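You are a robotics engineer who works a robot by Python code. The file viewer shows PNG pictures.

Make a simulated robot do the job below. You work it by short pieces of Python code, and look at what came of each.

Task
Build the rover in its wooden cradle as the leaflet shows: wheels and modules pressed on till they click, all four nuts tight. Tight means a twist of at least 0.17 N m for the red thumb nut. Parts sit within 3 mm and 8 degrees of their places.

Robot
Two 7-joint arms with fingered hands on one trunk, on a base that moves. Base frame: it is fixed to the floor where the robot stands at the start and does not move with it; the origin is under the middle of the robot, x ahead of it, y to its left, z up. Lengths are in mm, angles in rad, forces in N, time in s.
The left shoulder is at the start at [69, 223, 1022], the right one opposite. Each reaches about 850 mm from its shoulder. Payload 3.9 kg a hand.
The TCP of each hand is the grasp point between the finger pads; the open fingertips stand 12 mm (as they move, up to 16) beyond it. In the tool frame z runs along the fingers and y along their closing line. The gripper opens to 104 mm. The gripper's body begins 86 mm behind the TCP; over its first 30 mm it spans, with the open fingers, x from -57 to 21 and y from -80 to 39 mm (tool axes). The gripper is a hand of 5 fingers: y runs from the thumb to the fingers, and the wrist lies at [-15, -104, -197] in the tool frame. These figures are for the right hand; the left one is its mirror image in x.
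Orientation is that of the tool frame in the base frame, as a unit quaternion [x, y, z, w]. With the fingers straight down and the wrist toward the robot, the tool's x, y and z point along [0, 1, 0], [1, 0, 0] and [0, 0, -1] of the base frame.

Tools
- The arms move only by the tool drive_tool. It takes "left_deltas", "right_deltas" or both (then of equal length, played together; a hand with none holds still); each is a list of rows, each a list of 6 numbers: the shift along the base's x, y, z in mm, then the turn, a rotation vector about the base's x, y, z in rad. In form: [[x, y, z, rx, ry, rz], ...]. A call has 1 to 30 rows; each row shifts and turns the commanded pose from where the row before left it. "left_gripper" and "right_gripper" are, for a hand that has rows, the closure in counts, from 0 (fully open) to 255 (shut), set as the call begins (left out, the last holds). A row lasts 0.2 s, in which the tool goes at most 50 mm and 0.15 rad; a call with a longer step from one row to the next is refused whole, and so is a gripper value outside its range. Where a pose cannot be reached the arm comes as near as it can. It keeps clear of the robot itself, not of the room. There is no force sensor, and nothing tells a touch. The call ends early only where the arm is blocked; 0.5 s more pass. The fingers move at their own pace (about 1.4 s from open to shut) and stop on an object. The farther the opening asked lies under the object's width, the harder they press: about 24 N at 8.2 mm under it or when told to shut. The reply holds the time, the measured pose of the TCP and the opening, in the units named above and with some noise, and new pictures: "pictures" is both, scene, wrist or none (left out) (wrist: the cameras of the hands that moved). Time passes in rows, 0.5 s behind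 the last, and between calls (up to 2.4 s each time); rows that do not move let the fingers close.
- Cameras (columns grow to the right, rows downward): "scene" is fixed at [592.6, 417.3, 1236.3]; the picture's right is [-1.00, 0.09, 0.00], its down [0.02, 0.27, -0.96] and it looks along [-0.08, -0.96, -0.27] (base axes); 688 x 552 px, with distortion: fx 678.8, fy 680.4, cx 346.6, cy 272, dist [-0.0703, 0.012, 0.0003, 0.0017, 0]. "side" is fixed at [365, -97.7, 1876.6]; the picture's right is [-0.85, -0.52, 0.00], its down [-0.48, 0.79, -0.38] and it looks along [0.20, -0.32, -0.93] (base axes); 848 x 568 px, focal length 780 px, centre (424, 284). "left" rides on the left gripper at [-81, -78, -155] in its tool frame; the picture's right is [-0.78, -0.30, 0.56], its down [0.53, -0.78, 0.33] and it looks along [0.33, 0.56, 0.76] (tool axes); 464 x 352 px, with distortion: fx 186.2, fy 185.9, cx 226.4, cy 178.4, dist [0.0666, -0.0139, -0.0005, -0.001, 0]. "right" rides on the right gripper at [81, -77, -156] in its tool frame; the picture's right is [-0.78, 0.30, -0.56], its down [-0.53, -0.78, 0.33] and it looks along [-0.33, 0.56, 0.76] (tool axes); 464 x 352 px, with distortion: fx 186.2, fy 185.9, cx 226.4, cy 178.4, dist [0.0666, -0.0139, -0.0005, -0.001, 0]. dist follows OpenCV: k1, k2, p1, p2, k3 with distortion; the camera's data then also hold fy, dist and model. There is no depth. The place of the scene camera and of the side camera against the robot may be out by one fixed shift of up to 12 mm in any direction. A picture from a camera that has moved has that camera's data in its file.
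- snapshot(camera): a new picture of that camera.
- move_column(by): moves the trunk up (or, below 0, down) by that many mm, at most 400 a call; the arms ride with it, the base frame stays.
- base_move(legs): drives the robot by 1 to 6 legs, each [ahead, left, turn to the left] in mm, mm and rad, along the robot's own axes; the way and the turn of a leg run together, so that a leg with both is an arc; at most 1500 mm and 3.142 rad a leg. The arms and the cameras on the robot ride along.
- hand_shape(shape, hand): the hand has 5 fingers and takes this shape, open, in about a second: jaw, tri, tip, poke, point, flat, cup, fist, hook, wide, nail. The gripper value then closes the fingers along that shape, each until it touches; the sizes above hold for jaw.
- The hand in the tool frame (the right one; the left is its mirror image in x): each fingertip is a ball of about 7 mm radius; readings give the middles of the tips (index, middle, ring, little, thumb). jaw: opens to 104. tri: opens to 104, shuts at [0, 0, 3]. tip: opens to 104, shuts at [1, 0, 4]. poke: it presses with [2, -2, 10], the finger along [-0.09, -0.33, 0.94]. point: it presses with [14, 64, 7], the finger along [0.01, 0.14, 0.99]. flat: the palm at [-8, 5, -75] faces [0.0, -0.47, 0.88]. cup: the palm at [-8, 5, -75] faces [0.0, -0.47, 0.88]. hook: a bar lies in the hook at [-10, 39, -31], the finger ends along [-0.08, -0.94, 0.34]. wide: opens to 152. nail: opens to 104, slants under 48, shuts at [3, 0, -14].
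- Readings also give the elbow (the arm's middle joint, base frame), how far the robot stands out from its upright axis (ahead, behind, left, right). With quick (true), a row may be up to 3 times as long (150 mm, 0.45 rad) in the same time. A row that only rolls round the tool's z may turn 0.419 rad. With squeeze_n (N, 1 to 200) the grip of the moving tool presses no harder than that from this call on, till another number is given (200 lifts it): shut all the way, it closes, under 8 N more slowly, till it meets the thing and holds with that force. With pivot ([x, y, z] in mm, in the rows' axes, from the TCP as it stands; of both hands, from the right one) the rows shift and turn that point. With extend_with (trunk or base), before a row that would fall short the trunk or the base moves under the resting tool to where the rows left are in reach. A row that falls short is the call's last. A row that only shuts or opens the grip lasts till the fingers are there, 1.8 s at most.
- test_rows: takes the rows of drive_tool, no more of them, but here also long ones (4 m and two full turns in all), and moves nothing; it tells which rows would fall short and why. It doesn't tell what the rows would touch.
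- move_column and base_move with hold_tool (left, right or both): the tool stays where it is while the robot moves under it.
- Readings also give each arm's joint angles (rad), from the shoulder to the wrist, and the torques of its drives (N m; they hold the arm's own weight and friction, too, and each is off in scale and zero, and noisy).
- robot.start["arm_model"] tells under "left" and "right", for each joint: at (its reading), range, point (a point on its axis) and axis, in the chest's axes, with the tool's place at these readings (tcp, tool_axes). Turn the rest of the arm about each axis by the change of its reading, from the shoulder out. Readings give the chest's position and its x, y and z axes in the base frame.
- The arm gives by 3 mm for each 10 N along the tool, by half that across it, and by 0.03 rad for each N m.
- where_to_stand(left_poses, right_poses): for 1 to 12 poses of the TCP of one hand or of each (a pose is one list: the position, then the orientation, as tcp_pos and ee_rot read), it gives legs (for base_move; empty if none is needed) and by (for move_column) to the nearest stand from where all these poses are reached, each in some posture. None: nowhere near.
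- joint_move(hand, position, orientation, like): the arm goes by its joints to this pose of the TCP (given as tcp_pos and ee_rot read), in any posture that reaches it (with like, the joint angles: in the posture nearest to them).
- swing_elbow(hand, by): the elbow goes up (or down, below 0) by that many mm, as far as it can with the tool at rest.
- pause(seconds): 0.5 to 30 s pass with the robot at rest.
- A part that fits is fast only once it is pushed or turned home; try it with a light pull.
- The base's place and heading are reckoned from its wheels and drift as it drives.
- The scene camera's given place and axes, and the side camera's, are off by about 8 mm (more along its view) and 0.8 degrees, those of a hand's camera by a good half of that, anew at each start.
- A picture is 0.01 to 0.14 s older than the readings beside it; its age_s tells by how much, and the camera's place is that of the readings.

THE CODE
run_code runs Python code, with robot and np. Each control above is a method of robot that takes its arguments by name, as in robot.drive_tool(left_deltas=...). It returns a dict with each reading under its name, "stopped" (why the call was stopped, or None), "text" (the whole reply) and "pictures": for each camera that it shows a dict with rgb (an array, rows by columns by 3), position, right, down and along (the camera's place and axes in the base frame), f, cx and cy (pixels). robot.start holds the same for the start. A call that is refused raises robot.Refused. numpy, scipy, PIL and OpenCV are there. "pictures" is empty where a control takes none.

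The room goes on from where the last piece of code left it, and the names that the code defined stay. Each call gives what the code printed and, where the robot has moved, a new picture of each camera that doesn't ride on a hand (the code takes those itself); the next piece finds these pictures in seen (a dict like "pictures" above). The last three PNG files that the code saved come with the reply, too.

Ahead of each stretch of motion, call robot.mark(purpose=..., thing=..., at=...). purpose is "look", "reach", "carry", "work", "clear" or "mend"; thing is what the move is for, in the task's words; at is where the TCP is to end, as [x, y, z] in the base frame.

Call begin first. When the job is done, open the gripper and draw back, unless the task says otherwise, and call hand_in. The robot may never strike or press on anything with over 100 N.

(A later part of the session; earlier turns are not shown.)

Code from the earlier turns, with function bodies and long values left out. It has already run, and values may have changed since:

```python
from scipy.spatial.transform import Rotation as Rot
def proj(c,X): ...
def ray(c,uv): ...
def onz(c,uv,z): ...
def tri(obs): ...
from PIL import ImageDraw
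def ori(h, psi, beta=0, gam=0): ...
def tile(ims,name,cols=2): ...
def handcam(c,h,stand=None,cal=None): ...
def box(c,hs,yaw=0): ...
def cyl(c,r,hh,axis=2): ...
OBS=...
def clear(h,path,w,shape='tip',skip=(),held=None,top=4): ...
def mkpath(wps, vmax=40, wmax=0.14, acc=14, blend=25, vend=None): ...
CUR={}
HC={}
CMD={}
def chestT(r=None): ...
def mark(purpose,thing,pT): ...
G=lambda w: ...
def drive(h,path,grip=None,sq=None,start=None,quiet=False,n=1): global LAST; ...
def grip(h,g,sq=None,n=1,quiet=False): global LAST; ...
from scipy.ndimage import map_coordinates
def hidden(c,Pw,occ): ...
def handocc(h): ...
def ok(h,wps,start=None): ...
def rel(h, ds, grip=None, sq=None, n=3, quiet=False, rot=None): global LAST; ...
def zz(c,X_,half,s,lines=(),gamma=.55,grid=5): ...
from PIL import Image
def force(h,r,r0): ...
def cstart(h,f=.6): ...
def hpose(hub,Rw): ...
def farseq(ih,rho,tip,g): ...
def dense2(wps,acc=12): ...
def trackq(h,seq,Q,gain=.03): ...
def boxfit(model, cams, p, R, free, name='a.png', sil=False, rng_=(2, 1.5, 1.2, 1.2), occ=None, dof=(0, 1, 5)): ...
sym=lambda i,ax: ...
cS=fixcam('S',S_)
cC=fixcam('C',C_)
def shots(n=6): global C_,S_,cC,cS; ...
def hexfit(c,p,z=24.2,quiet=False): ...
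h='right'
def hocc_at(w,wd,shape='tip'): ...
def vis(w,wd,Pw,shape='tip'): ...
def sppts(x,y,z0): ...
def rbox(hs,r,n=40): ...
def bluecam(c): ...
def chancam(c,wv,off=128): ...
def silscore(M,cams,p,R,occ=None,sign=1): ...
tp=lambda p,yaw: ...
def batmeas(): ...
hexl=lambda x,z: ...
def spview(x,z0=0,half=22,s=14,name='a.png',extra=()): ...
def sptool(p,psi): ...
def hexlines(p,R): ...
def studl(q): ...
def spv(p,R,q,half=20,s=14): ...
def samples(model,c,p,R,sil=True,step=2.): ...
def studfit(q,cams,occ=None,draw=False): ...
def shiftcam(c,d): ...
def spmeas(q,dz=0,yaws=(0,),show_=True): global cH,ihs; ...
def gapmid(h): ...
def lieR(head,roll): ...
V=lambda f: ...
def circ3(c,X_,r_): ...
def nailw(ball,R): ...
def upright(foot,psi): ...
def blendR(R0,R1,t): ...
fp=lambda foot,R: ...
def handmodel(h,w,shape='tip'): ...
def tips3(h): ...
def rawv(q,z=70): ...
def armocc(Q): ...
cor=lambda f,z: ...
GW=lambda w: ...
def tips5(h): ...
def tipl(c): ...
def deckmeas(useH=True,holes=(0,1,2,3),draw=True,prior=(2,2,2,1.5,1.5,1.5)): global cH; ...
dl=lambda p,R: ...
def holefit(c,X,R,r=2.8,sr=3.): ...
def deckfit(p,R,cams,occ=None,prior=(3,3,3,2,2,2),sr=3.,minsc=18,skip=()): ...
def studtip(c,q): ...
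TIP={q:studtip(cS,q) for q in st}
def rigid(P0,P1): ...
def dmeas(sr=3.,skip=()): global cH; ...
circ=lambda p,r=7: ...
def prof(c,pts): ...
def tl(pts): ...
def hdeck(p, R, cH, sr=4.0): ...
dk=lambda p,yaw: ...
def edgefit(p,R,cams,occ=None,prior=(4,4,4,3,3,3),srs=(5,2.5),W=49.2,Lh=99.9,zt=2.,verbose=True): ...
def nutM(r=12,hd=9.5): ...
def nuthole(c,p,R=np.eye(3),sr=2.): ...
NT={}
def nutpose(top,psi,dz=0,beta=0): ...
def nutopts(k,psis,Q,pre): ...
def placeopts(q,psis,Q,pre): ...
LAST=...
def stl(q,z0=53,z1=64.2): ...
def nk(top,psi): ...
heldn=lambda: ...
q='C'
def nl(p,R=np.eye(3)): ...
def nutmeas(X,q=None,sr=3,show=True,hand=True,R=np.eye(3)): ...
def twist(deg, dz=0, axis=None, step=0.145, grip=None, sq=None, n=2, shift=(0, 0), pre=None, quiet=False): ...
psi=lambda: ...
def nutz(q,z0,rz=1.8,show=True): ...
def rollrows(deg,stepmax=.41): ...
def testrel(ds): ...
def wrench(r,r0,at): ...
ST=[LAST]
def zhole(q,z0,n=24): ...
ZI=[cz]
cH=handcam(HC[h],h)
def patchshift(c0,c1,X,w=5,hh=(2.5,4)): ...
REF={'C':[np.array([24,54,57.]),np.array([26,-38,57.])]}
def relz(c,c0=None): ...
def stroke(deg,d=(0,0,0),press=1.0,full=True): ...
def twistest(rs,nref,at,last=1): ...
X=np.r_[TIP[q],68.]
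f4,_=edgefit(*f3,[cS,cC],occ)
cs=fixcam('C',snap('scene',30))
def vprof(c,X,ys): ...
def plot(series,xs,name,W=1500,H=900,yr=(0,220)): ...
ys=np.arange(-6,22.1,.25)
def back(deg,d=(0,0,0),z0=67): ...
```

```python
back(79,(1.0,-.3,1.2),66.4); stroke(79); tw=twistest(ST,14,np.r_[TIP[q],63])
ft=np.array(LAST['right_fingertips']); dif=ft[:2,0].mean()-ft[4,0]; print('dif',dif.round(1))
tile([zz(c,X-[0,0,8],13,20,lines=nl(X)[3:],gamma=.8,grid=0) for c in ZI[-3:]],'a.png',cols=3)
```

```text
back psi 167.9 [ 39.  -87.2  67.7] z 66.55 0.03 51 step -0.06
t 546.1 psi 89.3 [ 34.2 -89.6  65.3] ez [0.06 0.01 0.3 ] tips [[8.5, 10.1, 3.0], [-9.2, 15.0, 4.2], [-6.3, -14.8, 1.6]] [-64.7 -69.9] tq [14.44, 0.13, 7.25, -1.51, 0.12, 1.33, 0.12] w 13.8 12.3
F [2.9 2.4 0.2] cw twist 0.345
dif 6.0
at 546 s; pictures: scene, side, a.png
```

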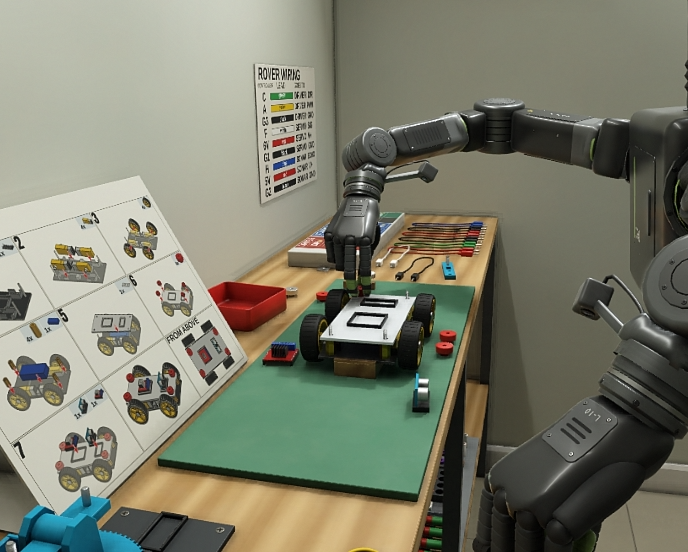

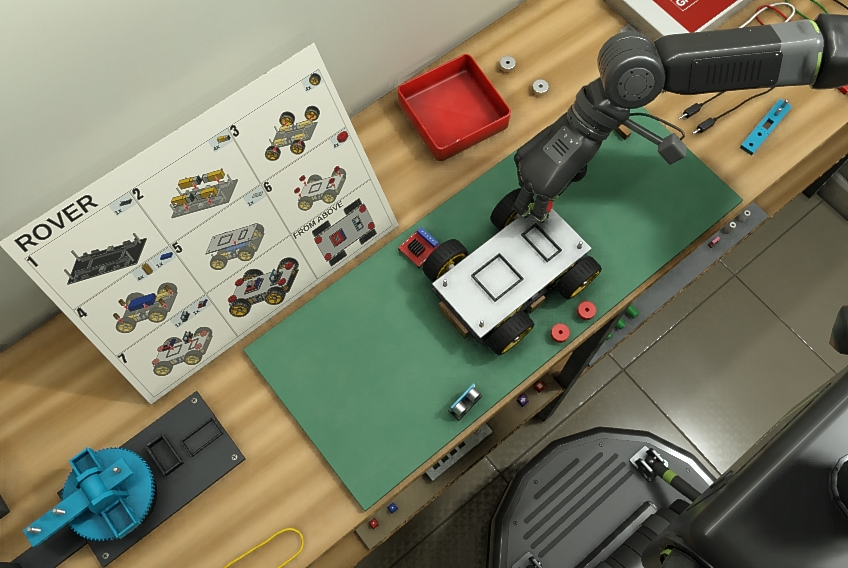

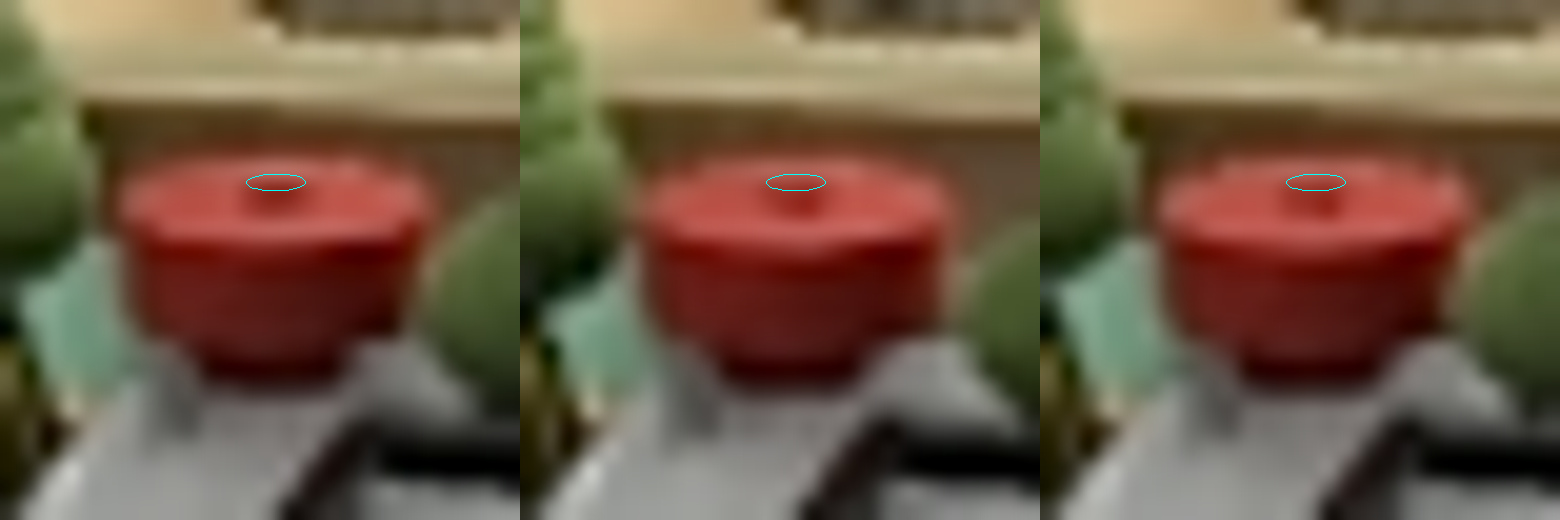

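```python
OBS['nC']=cyl((*TIP['C'],59.2),12.2,7); OBS.pop('n2')
Q=np.array(LAST['right_joint angles']); cP=chestT()
def nutpose(top,psi,dz=0,beta=0,gam=0):
    R=ori(h,psi,beta,gam); return np.array(top,float)+[0,0,dz-4.2]-R@[-.6,0.3,3.8],R
def nutopts(k,opts,Q,pre,skip=()):
    for o in opts:
        ps,be=o if isinstance(o,tuple) else (o,0)
        seq=pre+[nutpose(NT[k],ps,80,be),nutpose(NT[k],ps,0,be)]
        Qs,mg=trackq(h,seq,Q); w=seq[-1]; oc=np.vstack([hocc_at(nutpose(NT[k],ps,13,be),35,'tri'),armocc(Qs[-1])])
        print(k,o,'marg',mg[-25:].min().round(2),mg[-25:].min(0).argmin(),clear(h,[nutpose(NT[k],ps,z,be) for z in (0,10,20,35,50)],35,'tri',skip=(k,'mat','table')+skip,top=2),[int(100*(~hidden(c,NT[k]+nutM(),oc)).mean()) for c in (cS,cC)])
pre=[CUR[h],(CUR[h][0]+[0,0,30],CUR[h][1])]
nutopts('n1',(30,45,60,75,90,105,120),Q,pre)
nutopts('n3',(-90,-80,-70,-60,(-70,-10),(-60,-10),60,75,90,105,120,(75,10),(90,10),(105,10),(90,15)),Q,pre)
nutopts('n4',(-60,-30,-15,0,15,30,60,75,90),Q,pre)
```

```text
n1 30 marg 0.83 3 [(8.7, 'tray', 'fin', 0), (14.5, 'bar1', 'tip', 0)] [100, 100]
n1 45 marg 0.83 4 [(2.6, 'tray', 'fin', 0), (19.7, 'bar1', 'tip', 0)] [100, 92]
n1 60 marg 0.75 4 [(8.0, 'tray', 'fin', 0), (15.9, 'bar1', 'tip', 0)] [95, 81]
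n1 75 marg 0.75 5 [(9.4, 'bar1', 'tip', 0), (15.5, 'tray', 'curl', 0)] [70, 69]
n1 90 marg 0.56 5 [(2.7, 'bar1', 'tip', 0), (18.3, 'tray', 'curl', 0)] [51, 60]
n1 105 marg 0.38 5 [(-4.1, 'bar1', 'tip', 0), (24.3, 'tray', 'curl', 0)] [29, 51]
n1 120 marg 0.2 5 [(-8.5, 'bar1', 'tip', 0), (28.1, 'tray', 'curl', 0)] [4, 52]
n3 -90 marg 0.0 6 [(3.8, 'n4', 'tip', 0), (7.9, 'Wnr', 'fin', 0)] [0, 59]
n3 -80 marg 0.0 6 [(2.4, 'Wnr', 'fin', 0), (4.2, 'n4', 'tip', 0)] [0, 66]
n3 -70 marg 0.0 6 [(-2.6, 'Wnr', 'fin', 0), (6.1, 'n4', 'tip', 0)] [0, 63]
n3 -60 marg 0.01 6 [(-7.0, 'Wnr', 'fin', 0), (5.5, 'Mnrs', 'fin', 0)] [0, 71]
n3 (-70, -10) marg 0.0 6 [(1.8, 'Wnr', 'fin', 0), (7.0, 'n4', 'tip', 0)] [2, 64]
n3 (-60, -10) marg 0.0 5 [(-2.7, 'Wnr', 'fin', 0), (8.8, 'Mnrs', 'fin', 1)] [14, 71]
n3 60 marg 0.13 3 [(-13.8, 'Wnr', 'curl', 0), (4.6, 'n4', 'tip', 0)] [65, 66]
n3 75 marg 0.21 3 [(-9.0, 'Wnr', 'curl', 0), (2.9, 'n4', 'tip', 0)] [42, 58]
n3 90 marg 0.31 3 [(-7.3, 'Wnr', 'curl', 0), (0.5, 'n4', 'tip', 0)] [18, 37]
n3 105 marg 0.41 3 [(-5.9, 'Wnr', 'curl', 0), (-1.2, 'n4', 'tip', 0)] [0, 40]
n3 120 marg 0.52 3 [(-3.2, 'Wnr', 'curl', 0), (0.6, 'n4', 'tip', 0)] [0, 57]
n3 (75, 10) marg 0.1 3 [(-2.2, 'Wnr', 'curl', 0), (1.6, 'n4', 'tip', 0)] [0, 56]
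n3 (90, 10) marg 0.19 3 [(1.0, 'Wnr', 'curl', 0), (1.1, 'n4', 'tip', 0)] [0, 38]
n3 (105, 10) marg 0.28 3 [(0.1, 'n4', 'tip', 0), (2.2, 'Wnr', 'curl', 0)] [0, 37]
n3 (90, 15) marg 0.13 3 [(1.3, 'n4', 'tip', 0), (3.7, 'Wnr', 'curl', 0)] [0, 40]
n4 -60 marg 0.05 6 [(0.6, 'n3', 'tip', 0), (1.3, 'Wnr', 'fin', 0)] [0, 70]
n4 -30 marg 0.2 3 [(-5.2, 'Wnr', 'fin', 0), (8.3, 'cradleA', 'fin', 0)] [60, 100]
n4 -15 marg 0.18 3 [(-2.1, 'Wnr', 'curl', 0), (2.8, 'cradleA', 'fin', 0)] [84, 100]
n4 0 marg 0.16 3 [(-1.7, 'cradleA', 'fin', 0), (-1.1, 'Wnr', 'curl', 0)] [100, 100]
n4 15 marg 0.12 3 [(-2.5, 'cradleA', 'fin', 0), (-0.3, 'deck', 'fin', 0)] [100, 100]
n4 30 marg 0.11 3 [(-3.7, 'Wnl', 'fin', 0), (-0.2, 'cradleA', 'fin', 0)] [100, 94]
n4 60 marg 0.18 3 [(-12.0, 'Wnl', 'fin', 0), (7.6, 'deck', 'curl', 0)] [67, 66]
n4 75 marg 0.26 3 [(-3.9, 'Wnl', 'fin', 0), (6.2, 'n3', 'tip', 0)] [43, 56]
n4 90 marg 0.36 3 [(-6.9, 'Wnl', 'curl', 0), (3.8, 'n3', 'tip', 0)] [18, 34]
at 546 s; pictures: none, as the robot has not moved
```

```python
def godrive(seq,grip=None,sq=None,wait=False,n=6,**kw):
    path=mkpath(seq,**kw)
    if wait: path=[seq[0]]+path
    return drive(h,path,grip=grip,sq=sq,start=seq[0],n=n)
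def pickview(k,dz=6):
    global cH
    shots(8); cH=handcam(HC[h],h); X=NT[k]+[0,0,dz]; uv,s=nuthole(cH,NT[k],sr=3)
    Xh=onz(cH,uv,NT[k][2]) if False else None
    o=cH['position']; v=ray(cH,uv); Xh=o+v*(NT[k][2]-o[2])/v[2]
    print('hand cam puts nut at',(Xh-NT[k]).round(1),int(s),'tips',LAST['right_fingertips'][:2],LAST['right_fingertips'][4])
    tile([zz(cS,X,26,15,lines=tipl(cS)+nl(NT[k]),gamma=.7,grid=0),zz(cC,X,26,15,lines=tipl(cC)+nl(NT[k]),gamma=.7,grid=0),zz(cH,X,39,10,lines=tipl(cH)+nl(NT[k]),gamma=.7,grid=0)],'a.png'); return Xh
def nl(p,R=np.eye(3)):
    t=np.linspace(0,2*np.pi,41); return [p+np.c_[r*np.cos(t),r*np.sin(t),np.full(41,z)]@R.T for r,z in ((12,0),(12,-8.5),(5.5,-14),(2.3,0))]
k='n1'; s0=(CMD[h][0].copy(),CUR[h][1])
seq=[s0,(s0[0]+[0,0,30],s0[1]),nutpose(NT[k]+[-35,30,0],48,78),nutpose(NT[k],30,50),nutpose(NT[k],30,13)]
path=mkpath(seq); print(len(path),clear(h,path[1:],36,'tri',skip=('mat','table')))
if ok(h,path,start=s0):
    mark('clear','red thumb nut',s0[0]+[0,0,30]); grip(h,G(37),200); print(LAST['right_joint torques']); twistest([LAST,ST[-1]],1,np.r_[TIP[q],63])
    mark('reach','red thumb nut',nutpose(NT[k],30)[0]); seq[0]=cstart(h); godrive(seq)
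    shots(6); Xn=tri([(c,nuthole(c,NT[k],sr=2.5)[0]) for c in (cS,cC)]); print(Xn); NT[k]=Xn[0]
    Xh=pickview(k)
```

```text
12 [(8.9, 'n1', 'tip', 10), (10.1, 'tray', 'fin', 10), (15.9, 'Wfr', 'tip', 0), (16.2, 'bar1', 'tip', 10)]
right t 547.9 at [ 35.9 -89.   68.1] err [-0.73 -1.23  2.72] [ 0.24  0.19 -0.27] w 37.0 idx [ 7.4 22.4  4. ] th [ -0.4 -26.    2.5] q [ 1.81  0.74 -1.78  1.67  2.12 -0.95 -0.8 ]
[12.26, -0.87, 6.0, -0.48, 0.19, 0.78, -0.07]
F [ 1.8 -0.7  3.5] cw twist 0.303
right t 550.7 at [ 133.3 -201.3   27.3] err [-0.02  0.49 -0.41] [-0.08  0.48  0.29] w 38.7 idx [ 9.1 25.9  3.4] th [ -0.4 -26.    2.5] q [ 1.98  0.82 -2.15  1.64  1.57 -0.61  0.34]
(array([ 134.11, -201.83,   15.58]), [[-0.1, -0.1], [0.1, 0.0]])
hand cam puts nut at [ 0.3  1.5 -0. ] 24 tips [[9.1, 25.9, 3.4], [-8.9, 26.1, 4.2]] [-0.4, -26.0, 2.5]
at 551 s; pictures: scene, side, a.png
```

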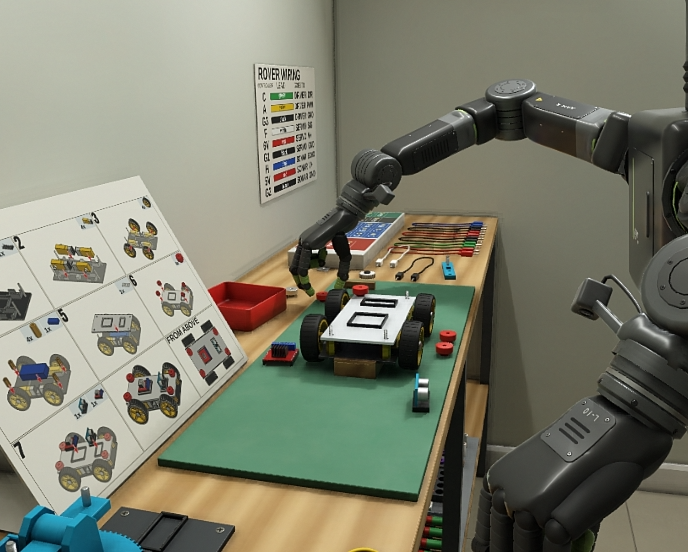

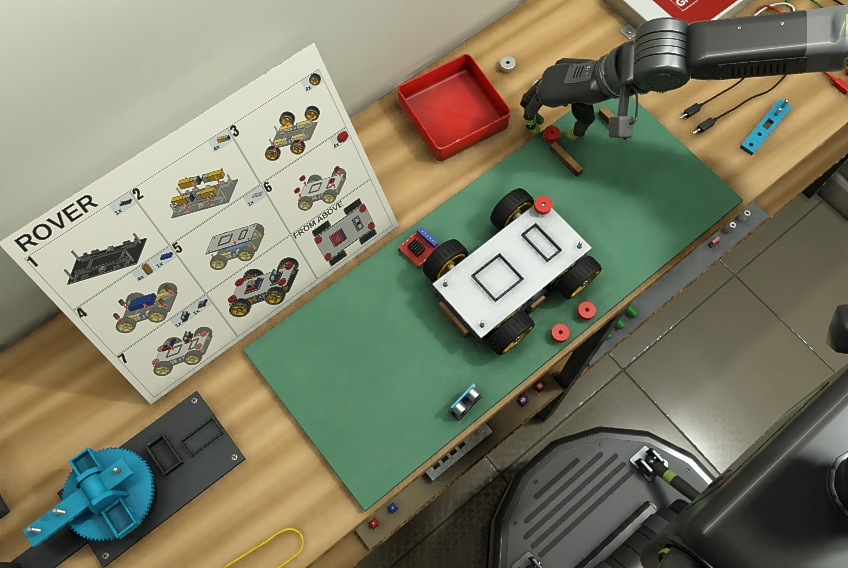

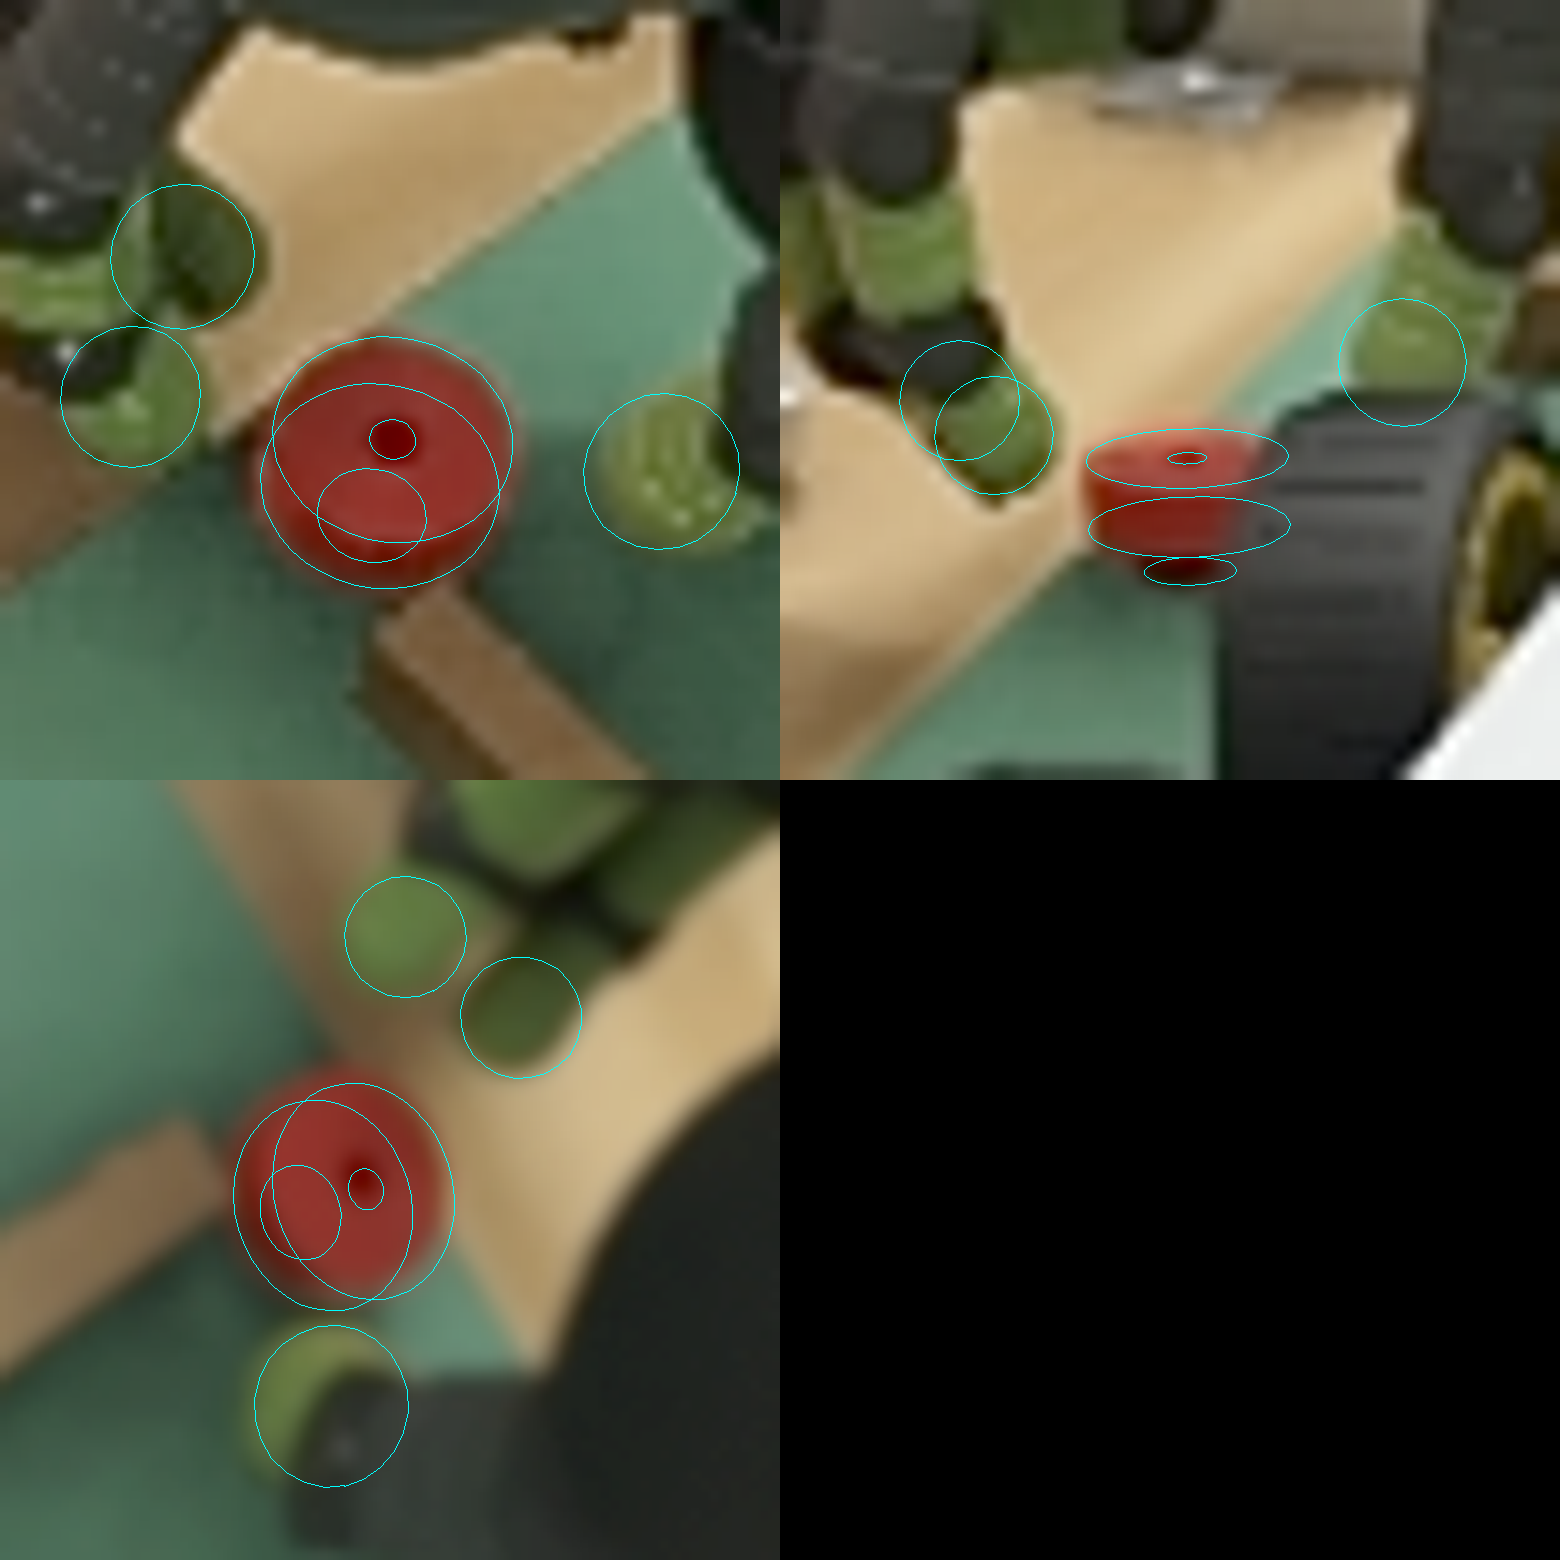

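```python
shots(20)
def spot(c,X,sr=2.):
    uv=proj(c,X)[0]; im=c['rgb'].astype(float).mean(2); g=np.arange(-sr,sr+.01,.1); GX,GY=np.meshgrid(g,g); t=np.linspace(0,6.283,12,endpoint=False)
    s=lambda dx,dy:map_coordinates(im,[uv[1]+GY+dy,uv[0]+GX+dx],order=3)
    sc=np.mean([s(.4*np.cos(a),.4*np.sin(a)) for a in t],0)-np.mean([s(1.7*np.cos(a),1.7*np.sin(a)) for a in t],0); i=np.unravel_index(sc.argmax(),sc.shape); return uv+[GX[i],GY[i]],sc.max()
def onzz(c,uv,z): o=c['position']; v=ray(c,uv); return o+v*(z-o[2])/v[2]
for k_ in 'ABD':
    uv,s=spot(cS,np.r_[TIP[k_],63.8]); print(k_,(onzz(cS,uv,63.8)[:2]-TIP[k_]).round(2),int(s))
Xc=tri([(c,nuthole(c,np.r_[TIP['C'],66.2],sr=1.5)[0]) for c in (cS,cC)]); print('C',Xc[0].round(2),(Xc[0][:2]-TIP['C']).round(2),Xc[1])
f4,_=edgefit(*f4,[cS,cC],handocc(h)); print(np.degrees(Rot.from_matrix(f4[1]).as_rotvec()).round(2))
tile([Image.fromarray(np.hstack([np.array(zz(c,np.r_[TIP[q_],59],10,20,lines=l,gamma=1.3,grid=0)) for l in ([],stl(q_))])) for q_ in 'ABD' for c in (cS,cC)],'a.png')
```

```text
A [-1.49  0.2 ] 107
B [-1.38 -0.18] 110
D [ 0.65 -0.61] 102
C [ 38.12 -89.3   65.99] [ 1.21 -1.75] [[0.2, 0.2], [-0.2, -0.0]]
edge [-1.37  1.24 50.17] d [ 0.12  0.13 -0.07  0.01 -0.01  0.66] n [117, 109] inl 222
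[-0.23  0.12  0.75]
at 551 s; pictures: a.png
```

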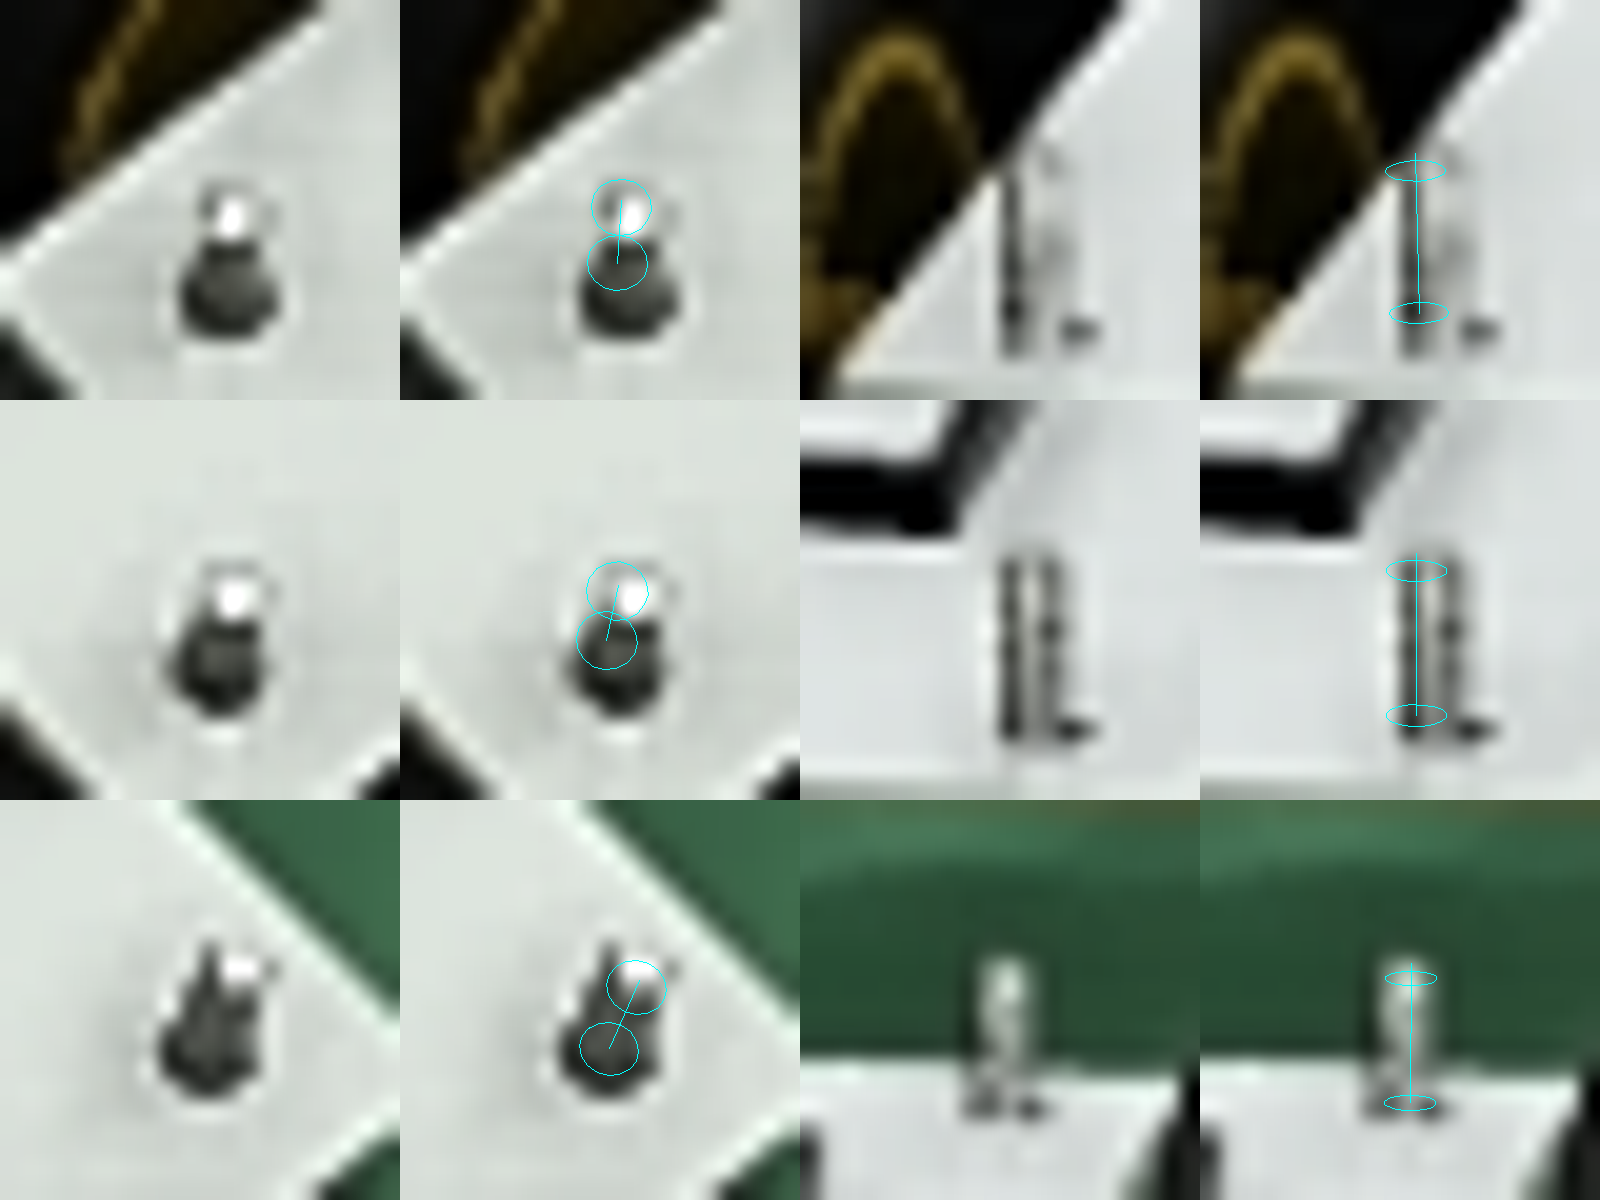

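```python
for k_,d_ in (('A',(-1.4,.2)),('B',(-1.3,-.2)),('D',(.65,-.6)),('C',(.8,-.3))): TIP[k_]=TIP[k_]+d_
for k_ in 'ABCD': OBS['stud'+k_]=cyl((*TIP[k_],45),2.2,19.2)
OBS['deck']=box((*f4[0][:2],50.6),(49,100,1.6),.75); OBS['deckf']=box((f4[0][0],f4[0][1]-5,54.7),(27,60,2.5),.75)
dz=15.2-CUR[h][0][2]
rel(h,[(.8,-.3,-3),(0,0,-5),(0,0,dz+8)],n=1)
grip(h,255,6,n=4); print(LAST['right_fingertips'])
def nutinhand(z_):
    global cH
    cH=handcam(HC[h],h); X=CUR[h][0]+CUR[h][1]@[-1,0,z_]; uv,s=nuthole(cH,X,sr=3); return CUR[h][1].T@(onzz(cH,uv,X[2])-CUR[h][0]),int(s)
ih_,s=nutinhand(CUR[h][0][2]-NT[k][2]+.4); print('in hand',ih_.round(1),s)
ihn=(ih_ if s>12 and np.linalg.norm(ih_[:2])<4.5 else np.array([-1.5,0,0.]),CUR[h][1].T)
q='D'; top=np.r_[TIP[q],82.]
mark('carry','red thumb nut',nk(top-[0,0,10],30)[0])
seq=[cstart(h),(CUR[h][0]+[0,0,40],CUR[h][1]),nk((100,-185,92),30),nk(top+[8,-10,14],30),nk(top,30)]
path=mkpath(seq); print(len(path),clear(h,path[1:],20,'tri',skip=(k,'mat','table'),held=heldn()))
if LAST['right_width']>11 and ok(h,path):
    drive(h,path,start=seq[0],n=6); print(LAST['right_fingertips'])
    shots(10); cH=handcam(HC[h],h); X=CUR[h][0]+CUR[h][1]@ihn[0]; print(X.round(2)); Xn=nutmeas(X,q,sr=2.2)
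```

```text
right t 551.7 at [ 133.2 -202.7   13.4] err [-0.97 -0.61 -2.22] [0.04 0.66 0.33] w 38.7 idx [ 9.1 25.9  3.4] th [ -0.4 -26.    2.5] q [ 1.95  0.81 -2.15  1.63  1.55 -0.58  0.34]
right t 553.1 at [ 132.9 -202.8   13.3] err [-1.19 -0.65 -2.31] [0.02 0.66 0.32] w 16.6 idx [ 8.9 16.   4. ] th [  0.3 -18.1   2.8] q [ 1.95  0.81 -2.15  1.63  1.55 -0.58  0.35]
[[8.9, 16.0, 4.0], [-8.3, 13.7, 4.7], [-24.7, -7.0, -57.3], [-35.7, -6.4, -63.9], [0.3, -18.1, 2.8]]
in hand [ 2.7 -0.6 -1.8] 22
10 [(0.8, 'studD', 'held', 8), (10.9, 'Wnr', 'held', 8), (12.8, 'deck', 'held', 8), (15.8, 'sp4', 'held', 8)]
right t 556.1 at [-34.2 -91.4  80.4] err [ 0.3  -0.84  0.29] [-0.27 -0.55 -0.28] w 16.7 idx [ 8.5 15.7  3.8] th [  0.3 -18.1   2.8] q [ 2.17  0.78 -2.09  2.3   1.11 -0.91  1.21]
[[8.5, 15.7, 3.8], [-8.7, 12.8, 3.6], [-25.8, -4.7, -64.5], [-37.4, -4.5, -71.1], [0.3, -18.1, 2.8]]
[-36.13 -89.29  82.26]
nut [-34.8  -90.64  80.36] [[-0.0, -0.0], [0.0, 0.0]] [35, 34] ('off', array([ 1.63, -2.17]))
at 556 s; pictures: scene, side, a.png
```

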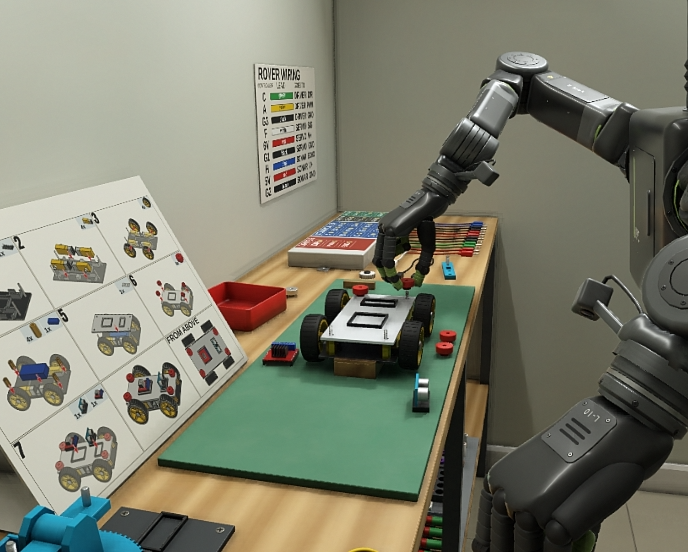

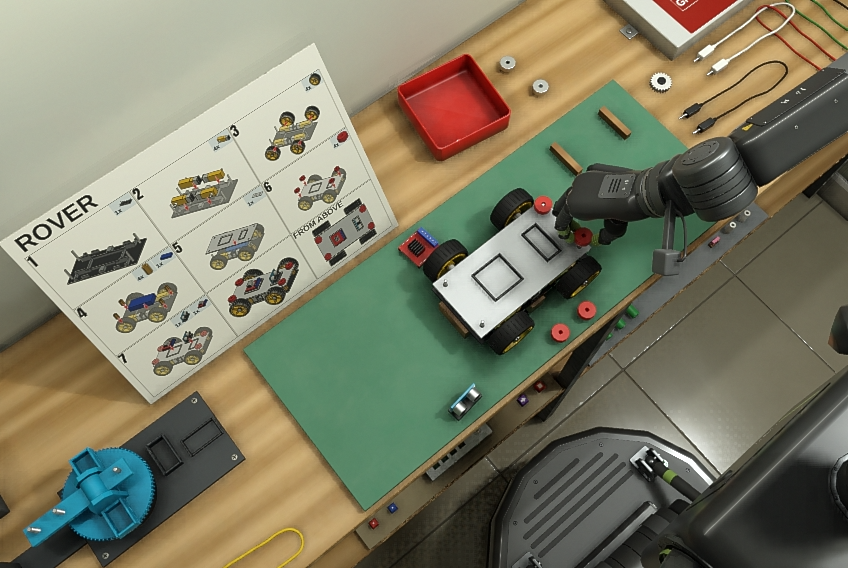

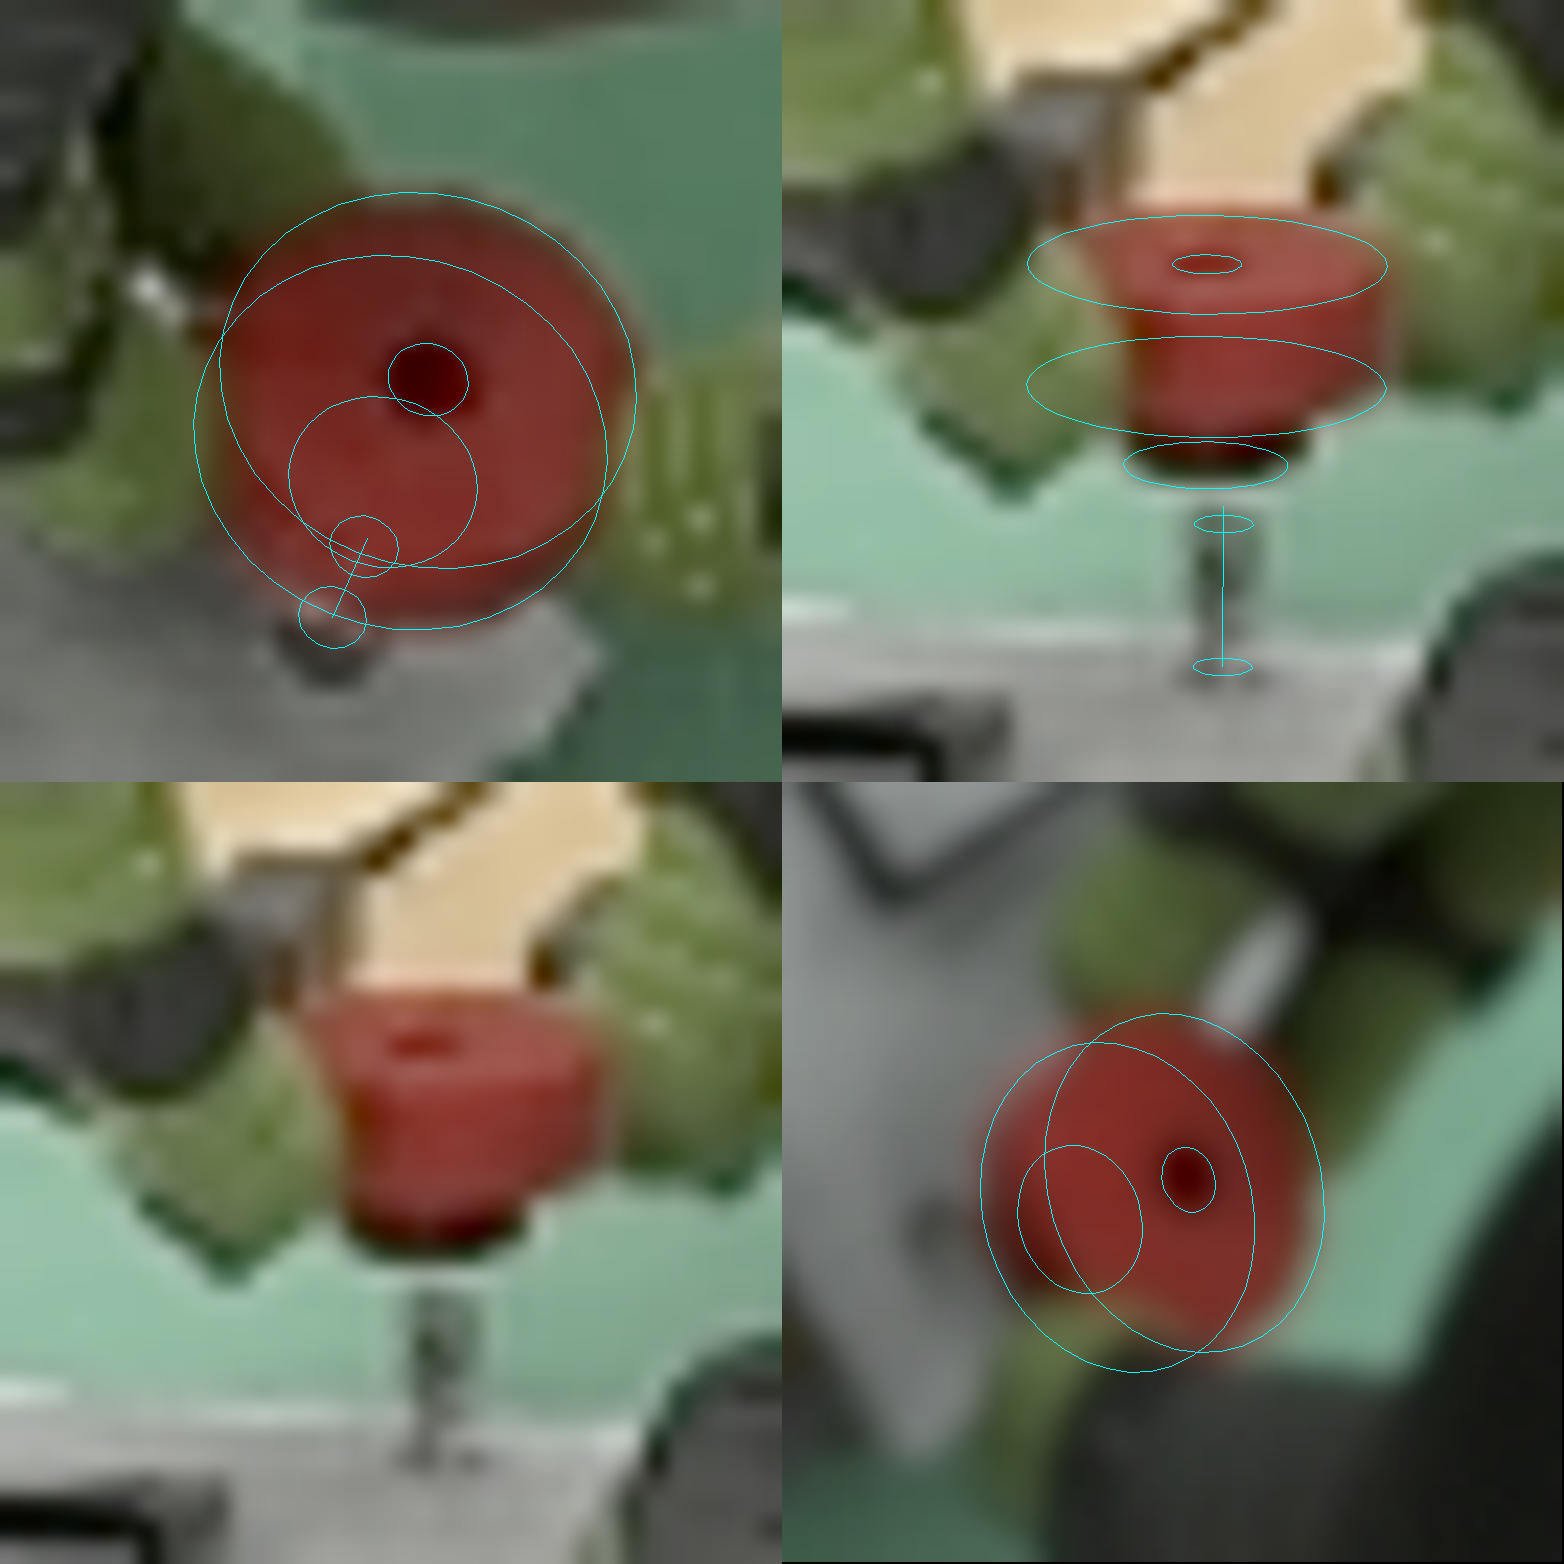

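```python
Rfree=LAST
rel(h,[(-1.1,1.9,0),(0,0,-1.5),(0,0,-3.5)],n=3); print(LAST['right_fingertips'],force(h,LAST,Rfree))
shots(10); cH=handcam(HC[h],h); z1=nutz(q,76,rz=2.6)
```

```text
right t 557.2 at [-35.  -88.8  75.3] err [ 0.66 -0.21  0.13] [-0.28 -0.51 -0.33] w 16.7 idx [ 8.5 15.7  3.8] th [  0.3 -18.1   2.8] q [ 2.16  0.77 -2.1   2.31  1.08 -0.9   1.24]
[[8.5, 15.7, 3.8], [-8.7, 12.8, 3.6], [-25.8, -4.7, -64.5], [-37.4, -4.5, -71.1], [0.3, -18.1, 2.8]] (array([-1.1, -1.3,  1.6]), array([-0.01,  0.46, -0.16, -0.07,  0.02,  0.08,  0.02]))
nut [-36.21 -88.13  76.51] [[0.1, 0.1], [-0.1, -0.0]] [35, 40] off [0.22 0.34] zC 76.40
at 557 s; pictures: scene, side, a.png
```

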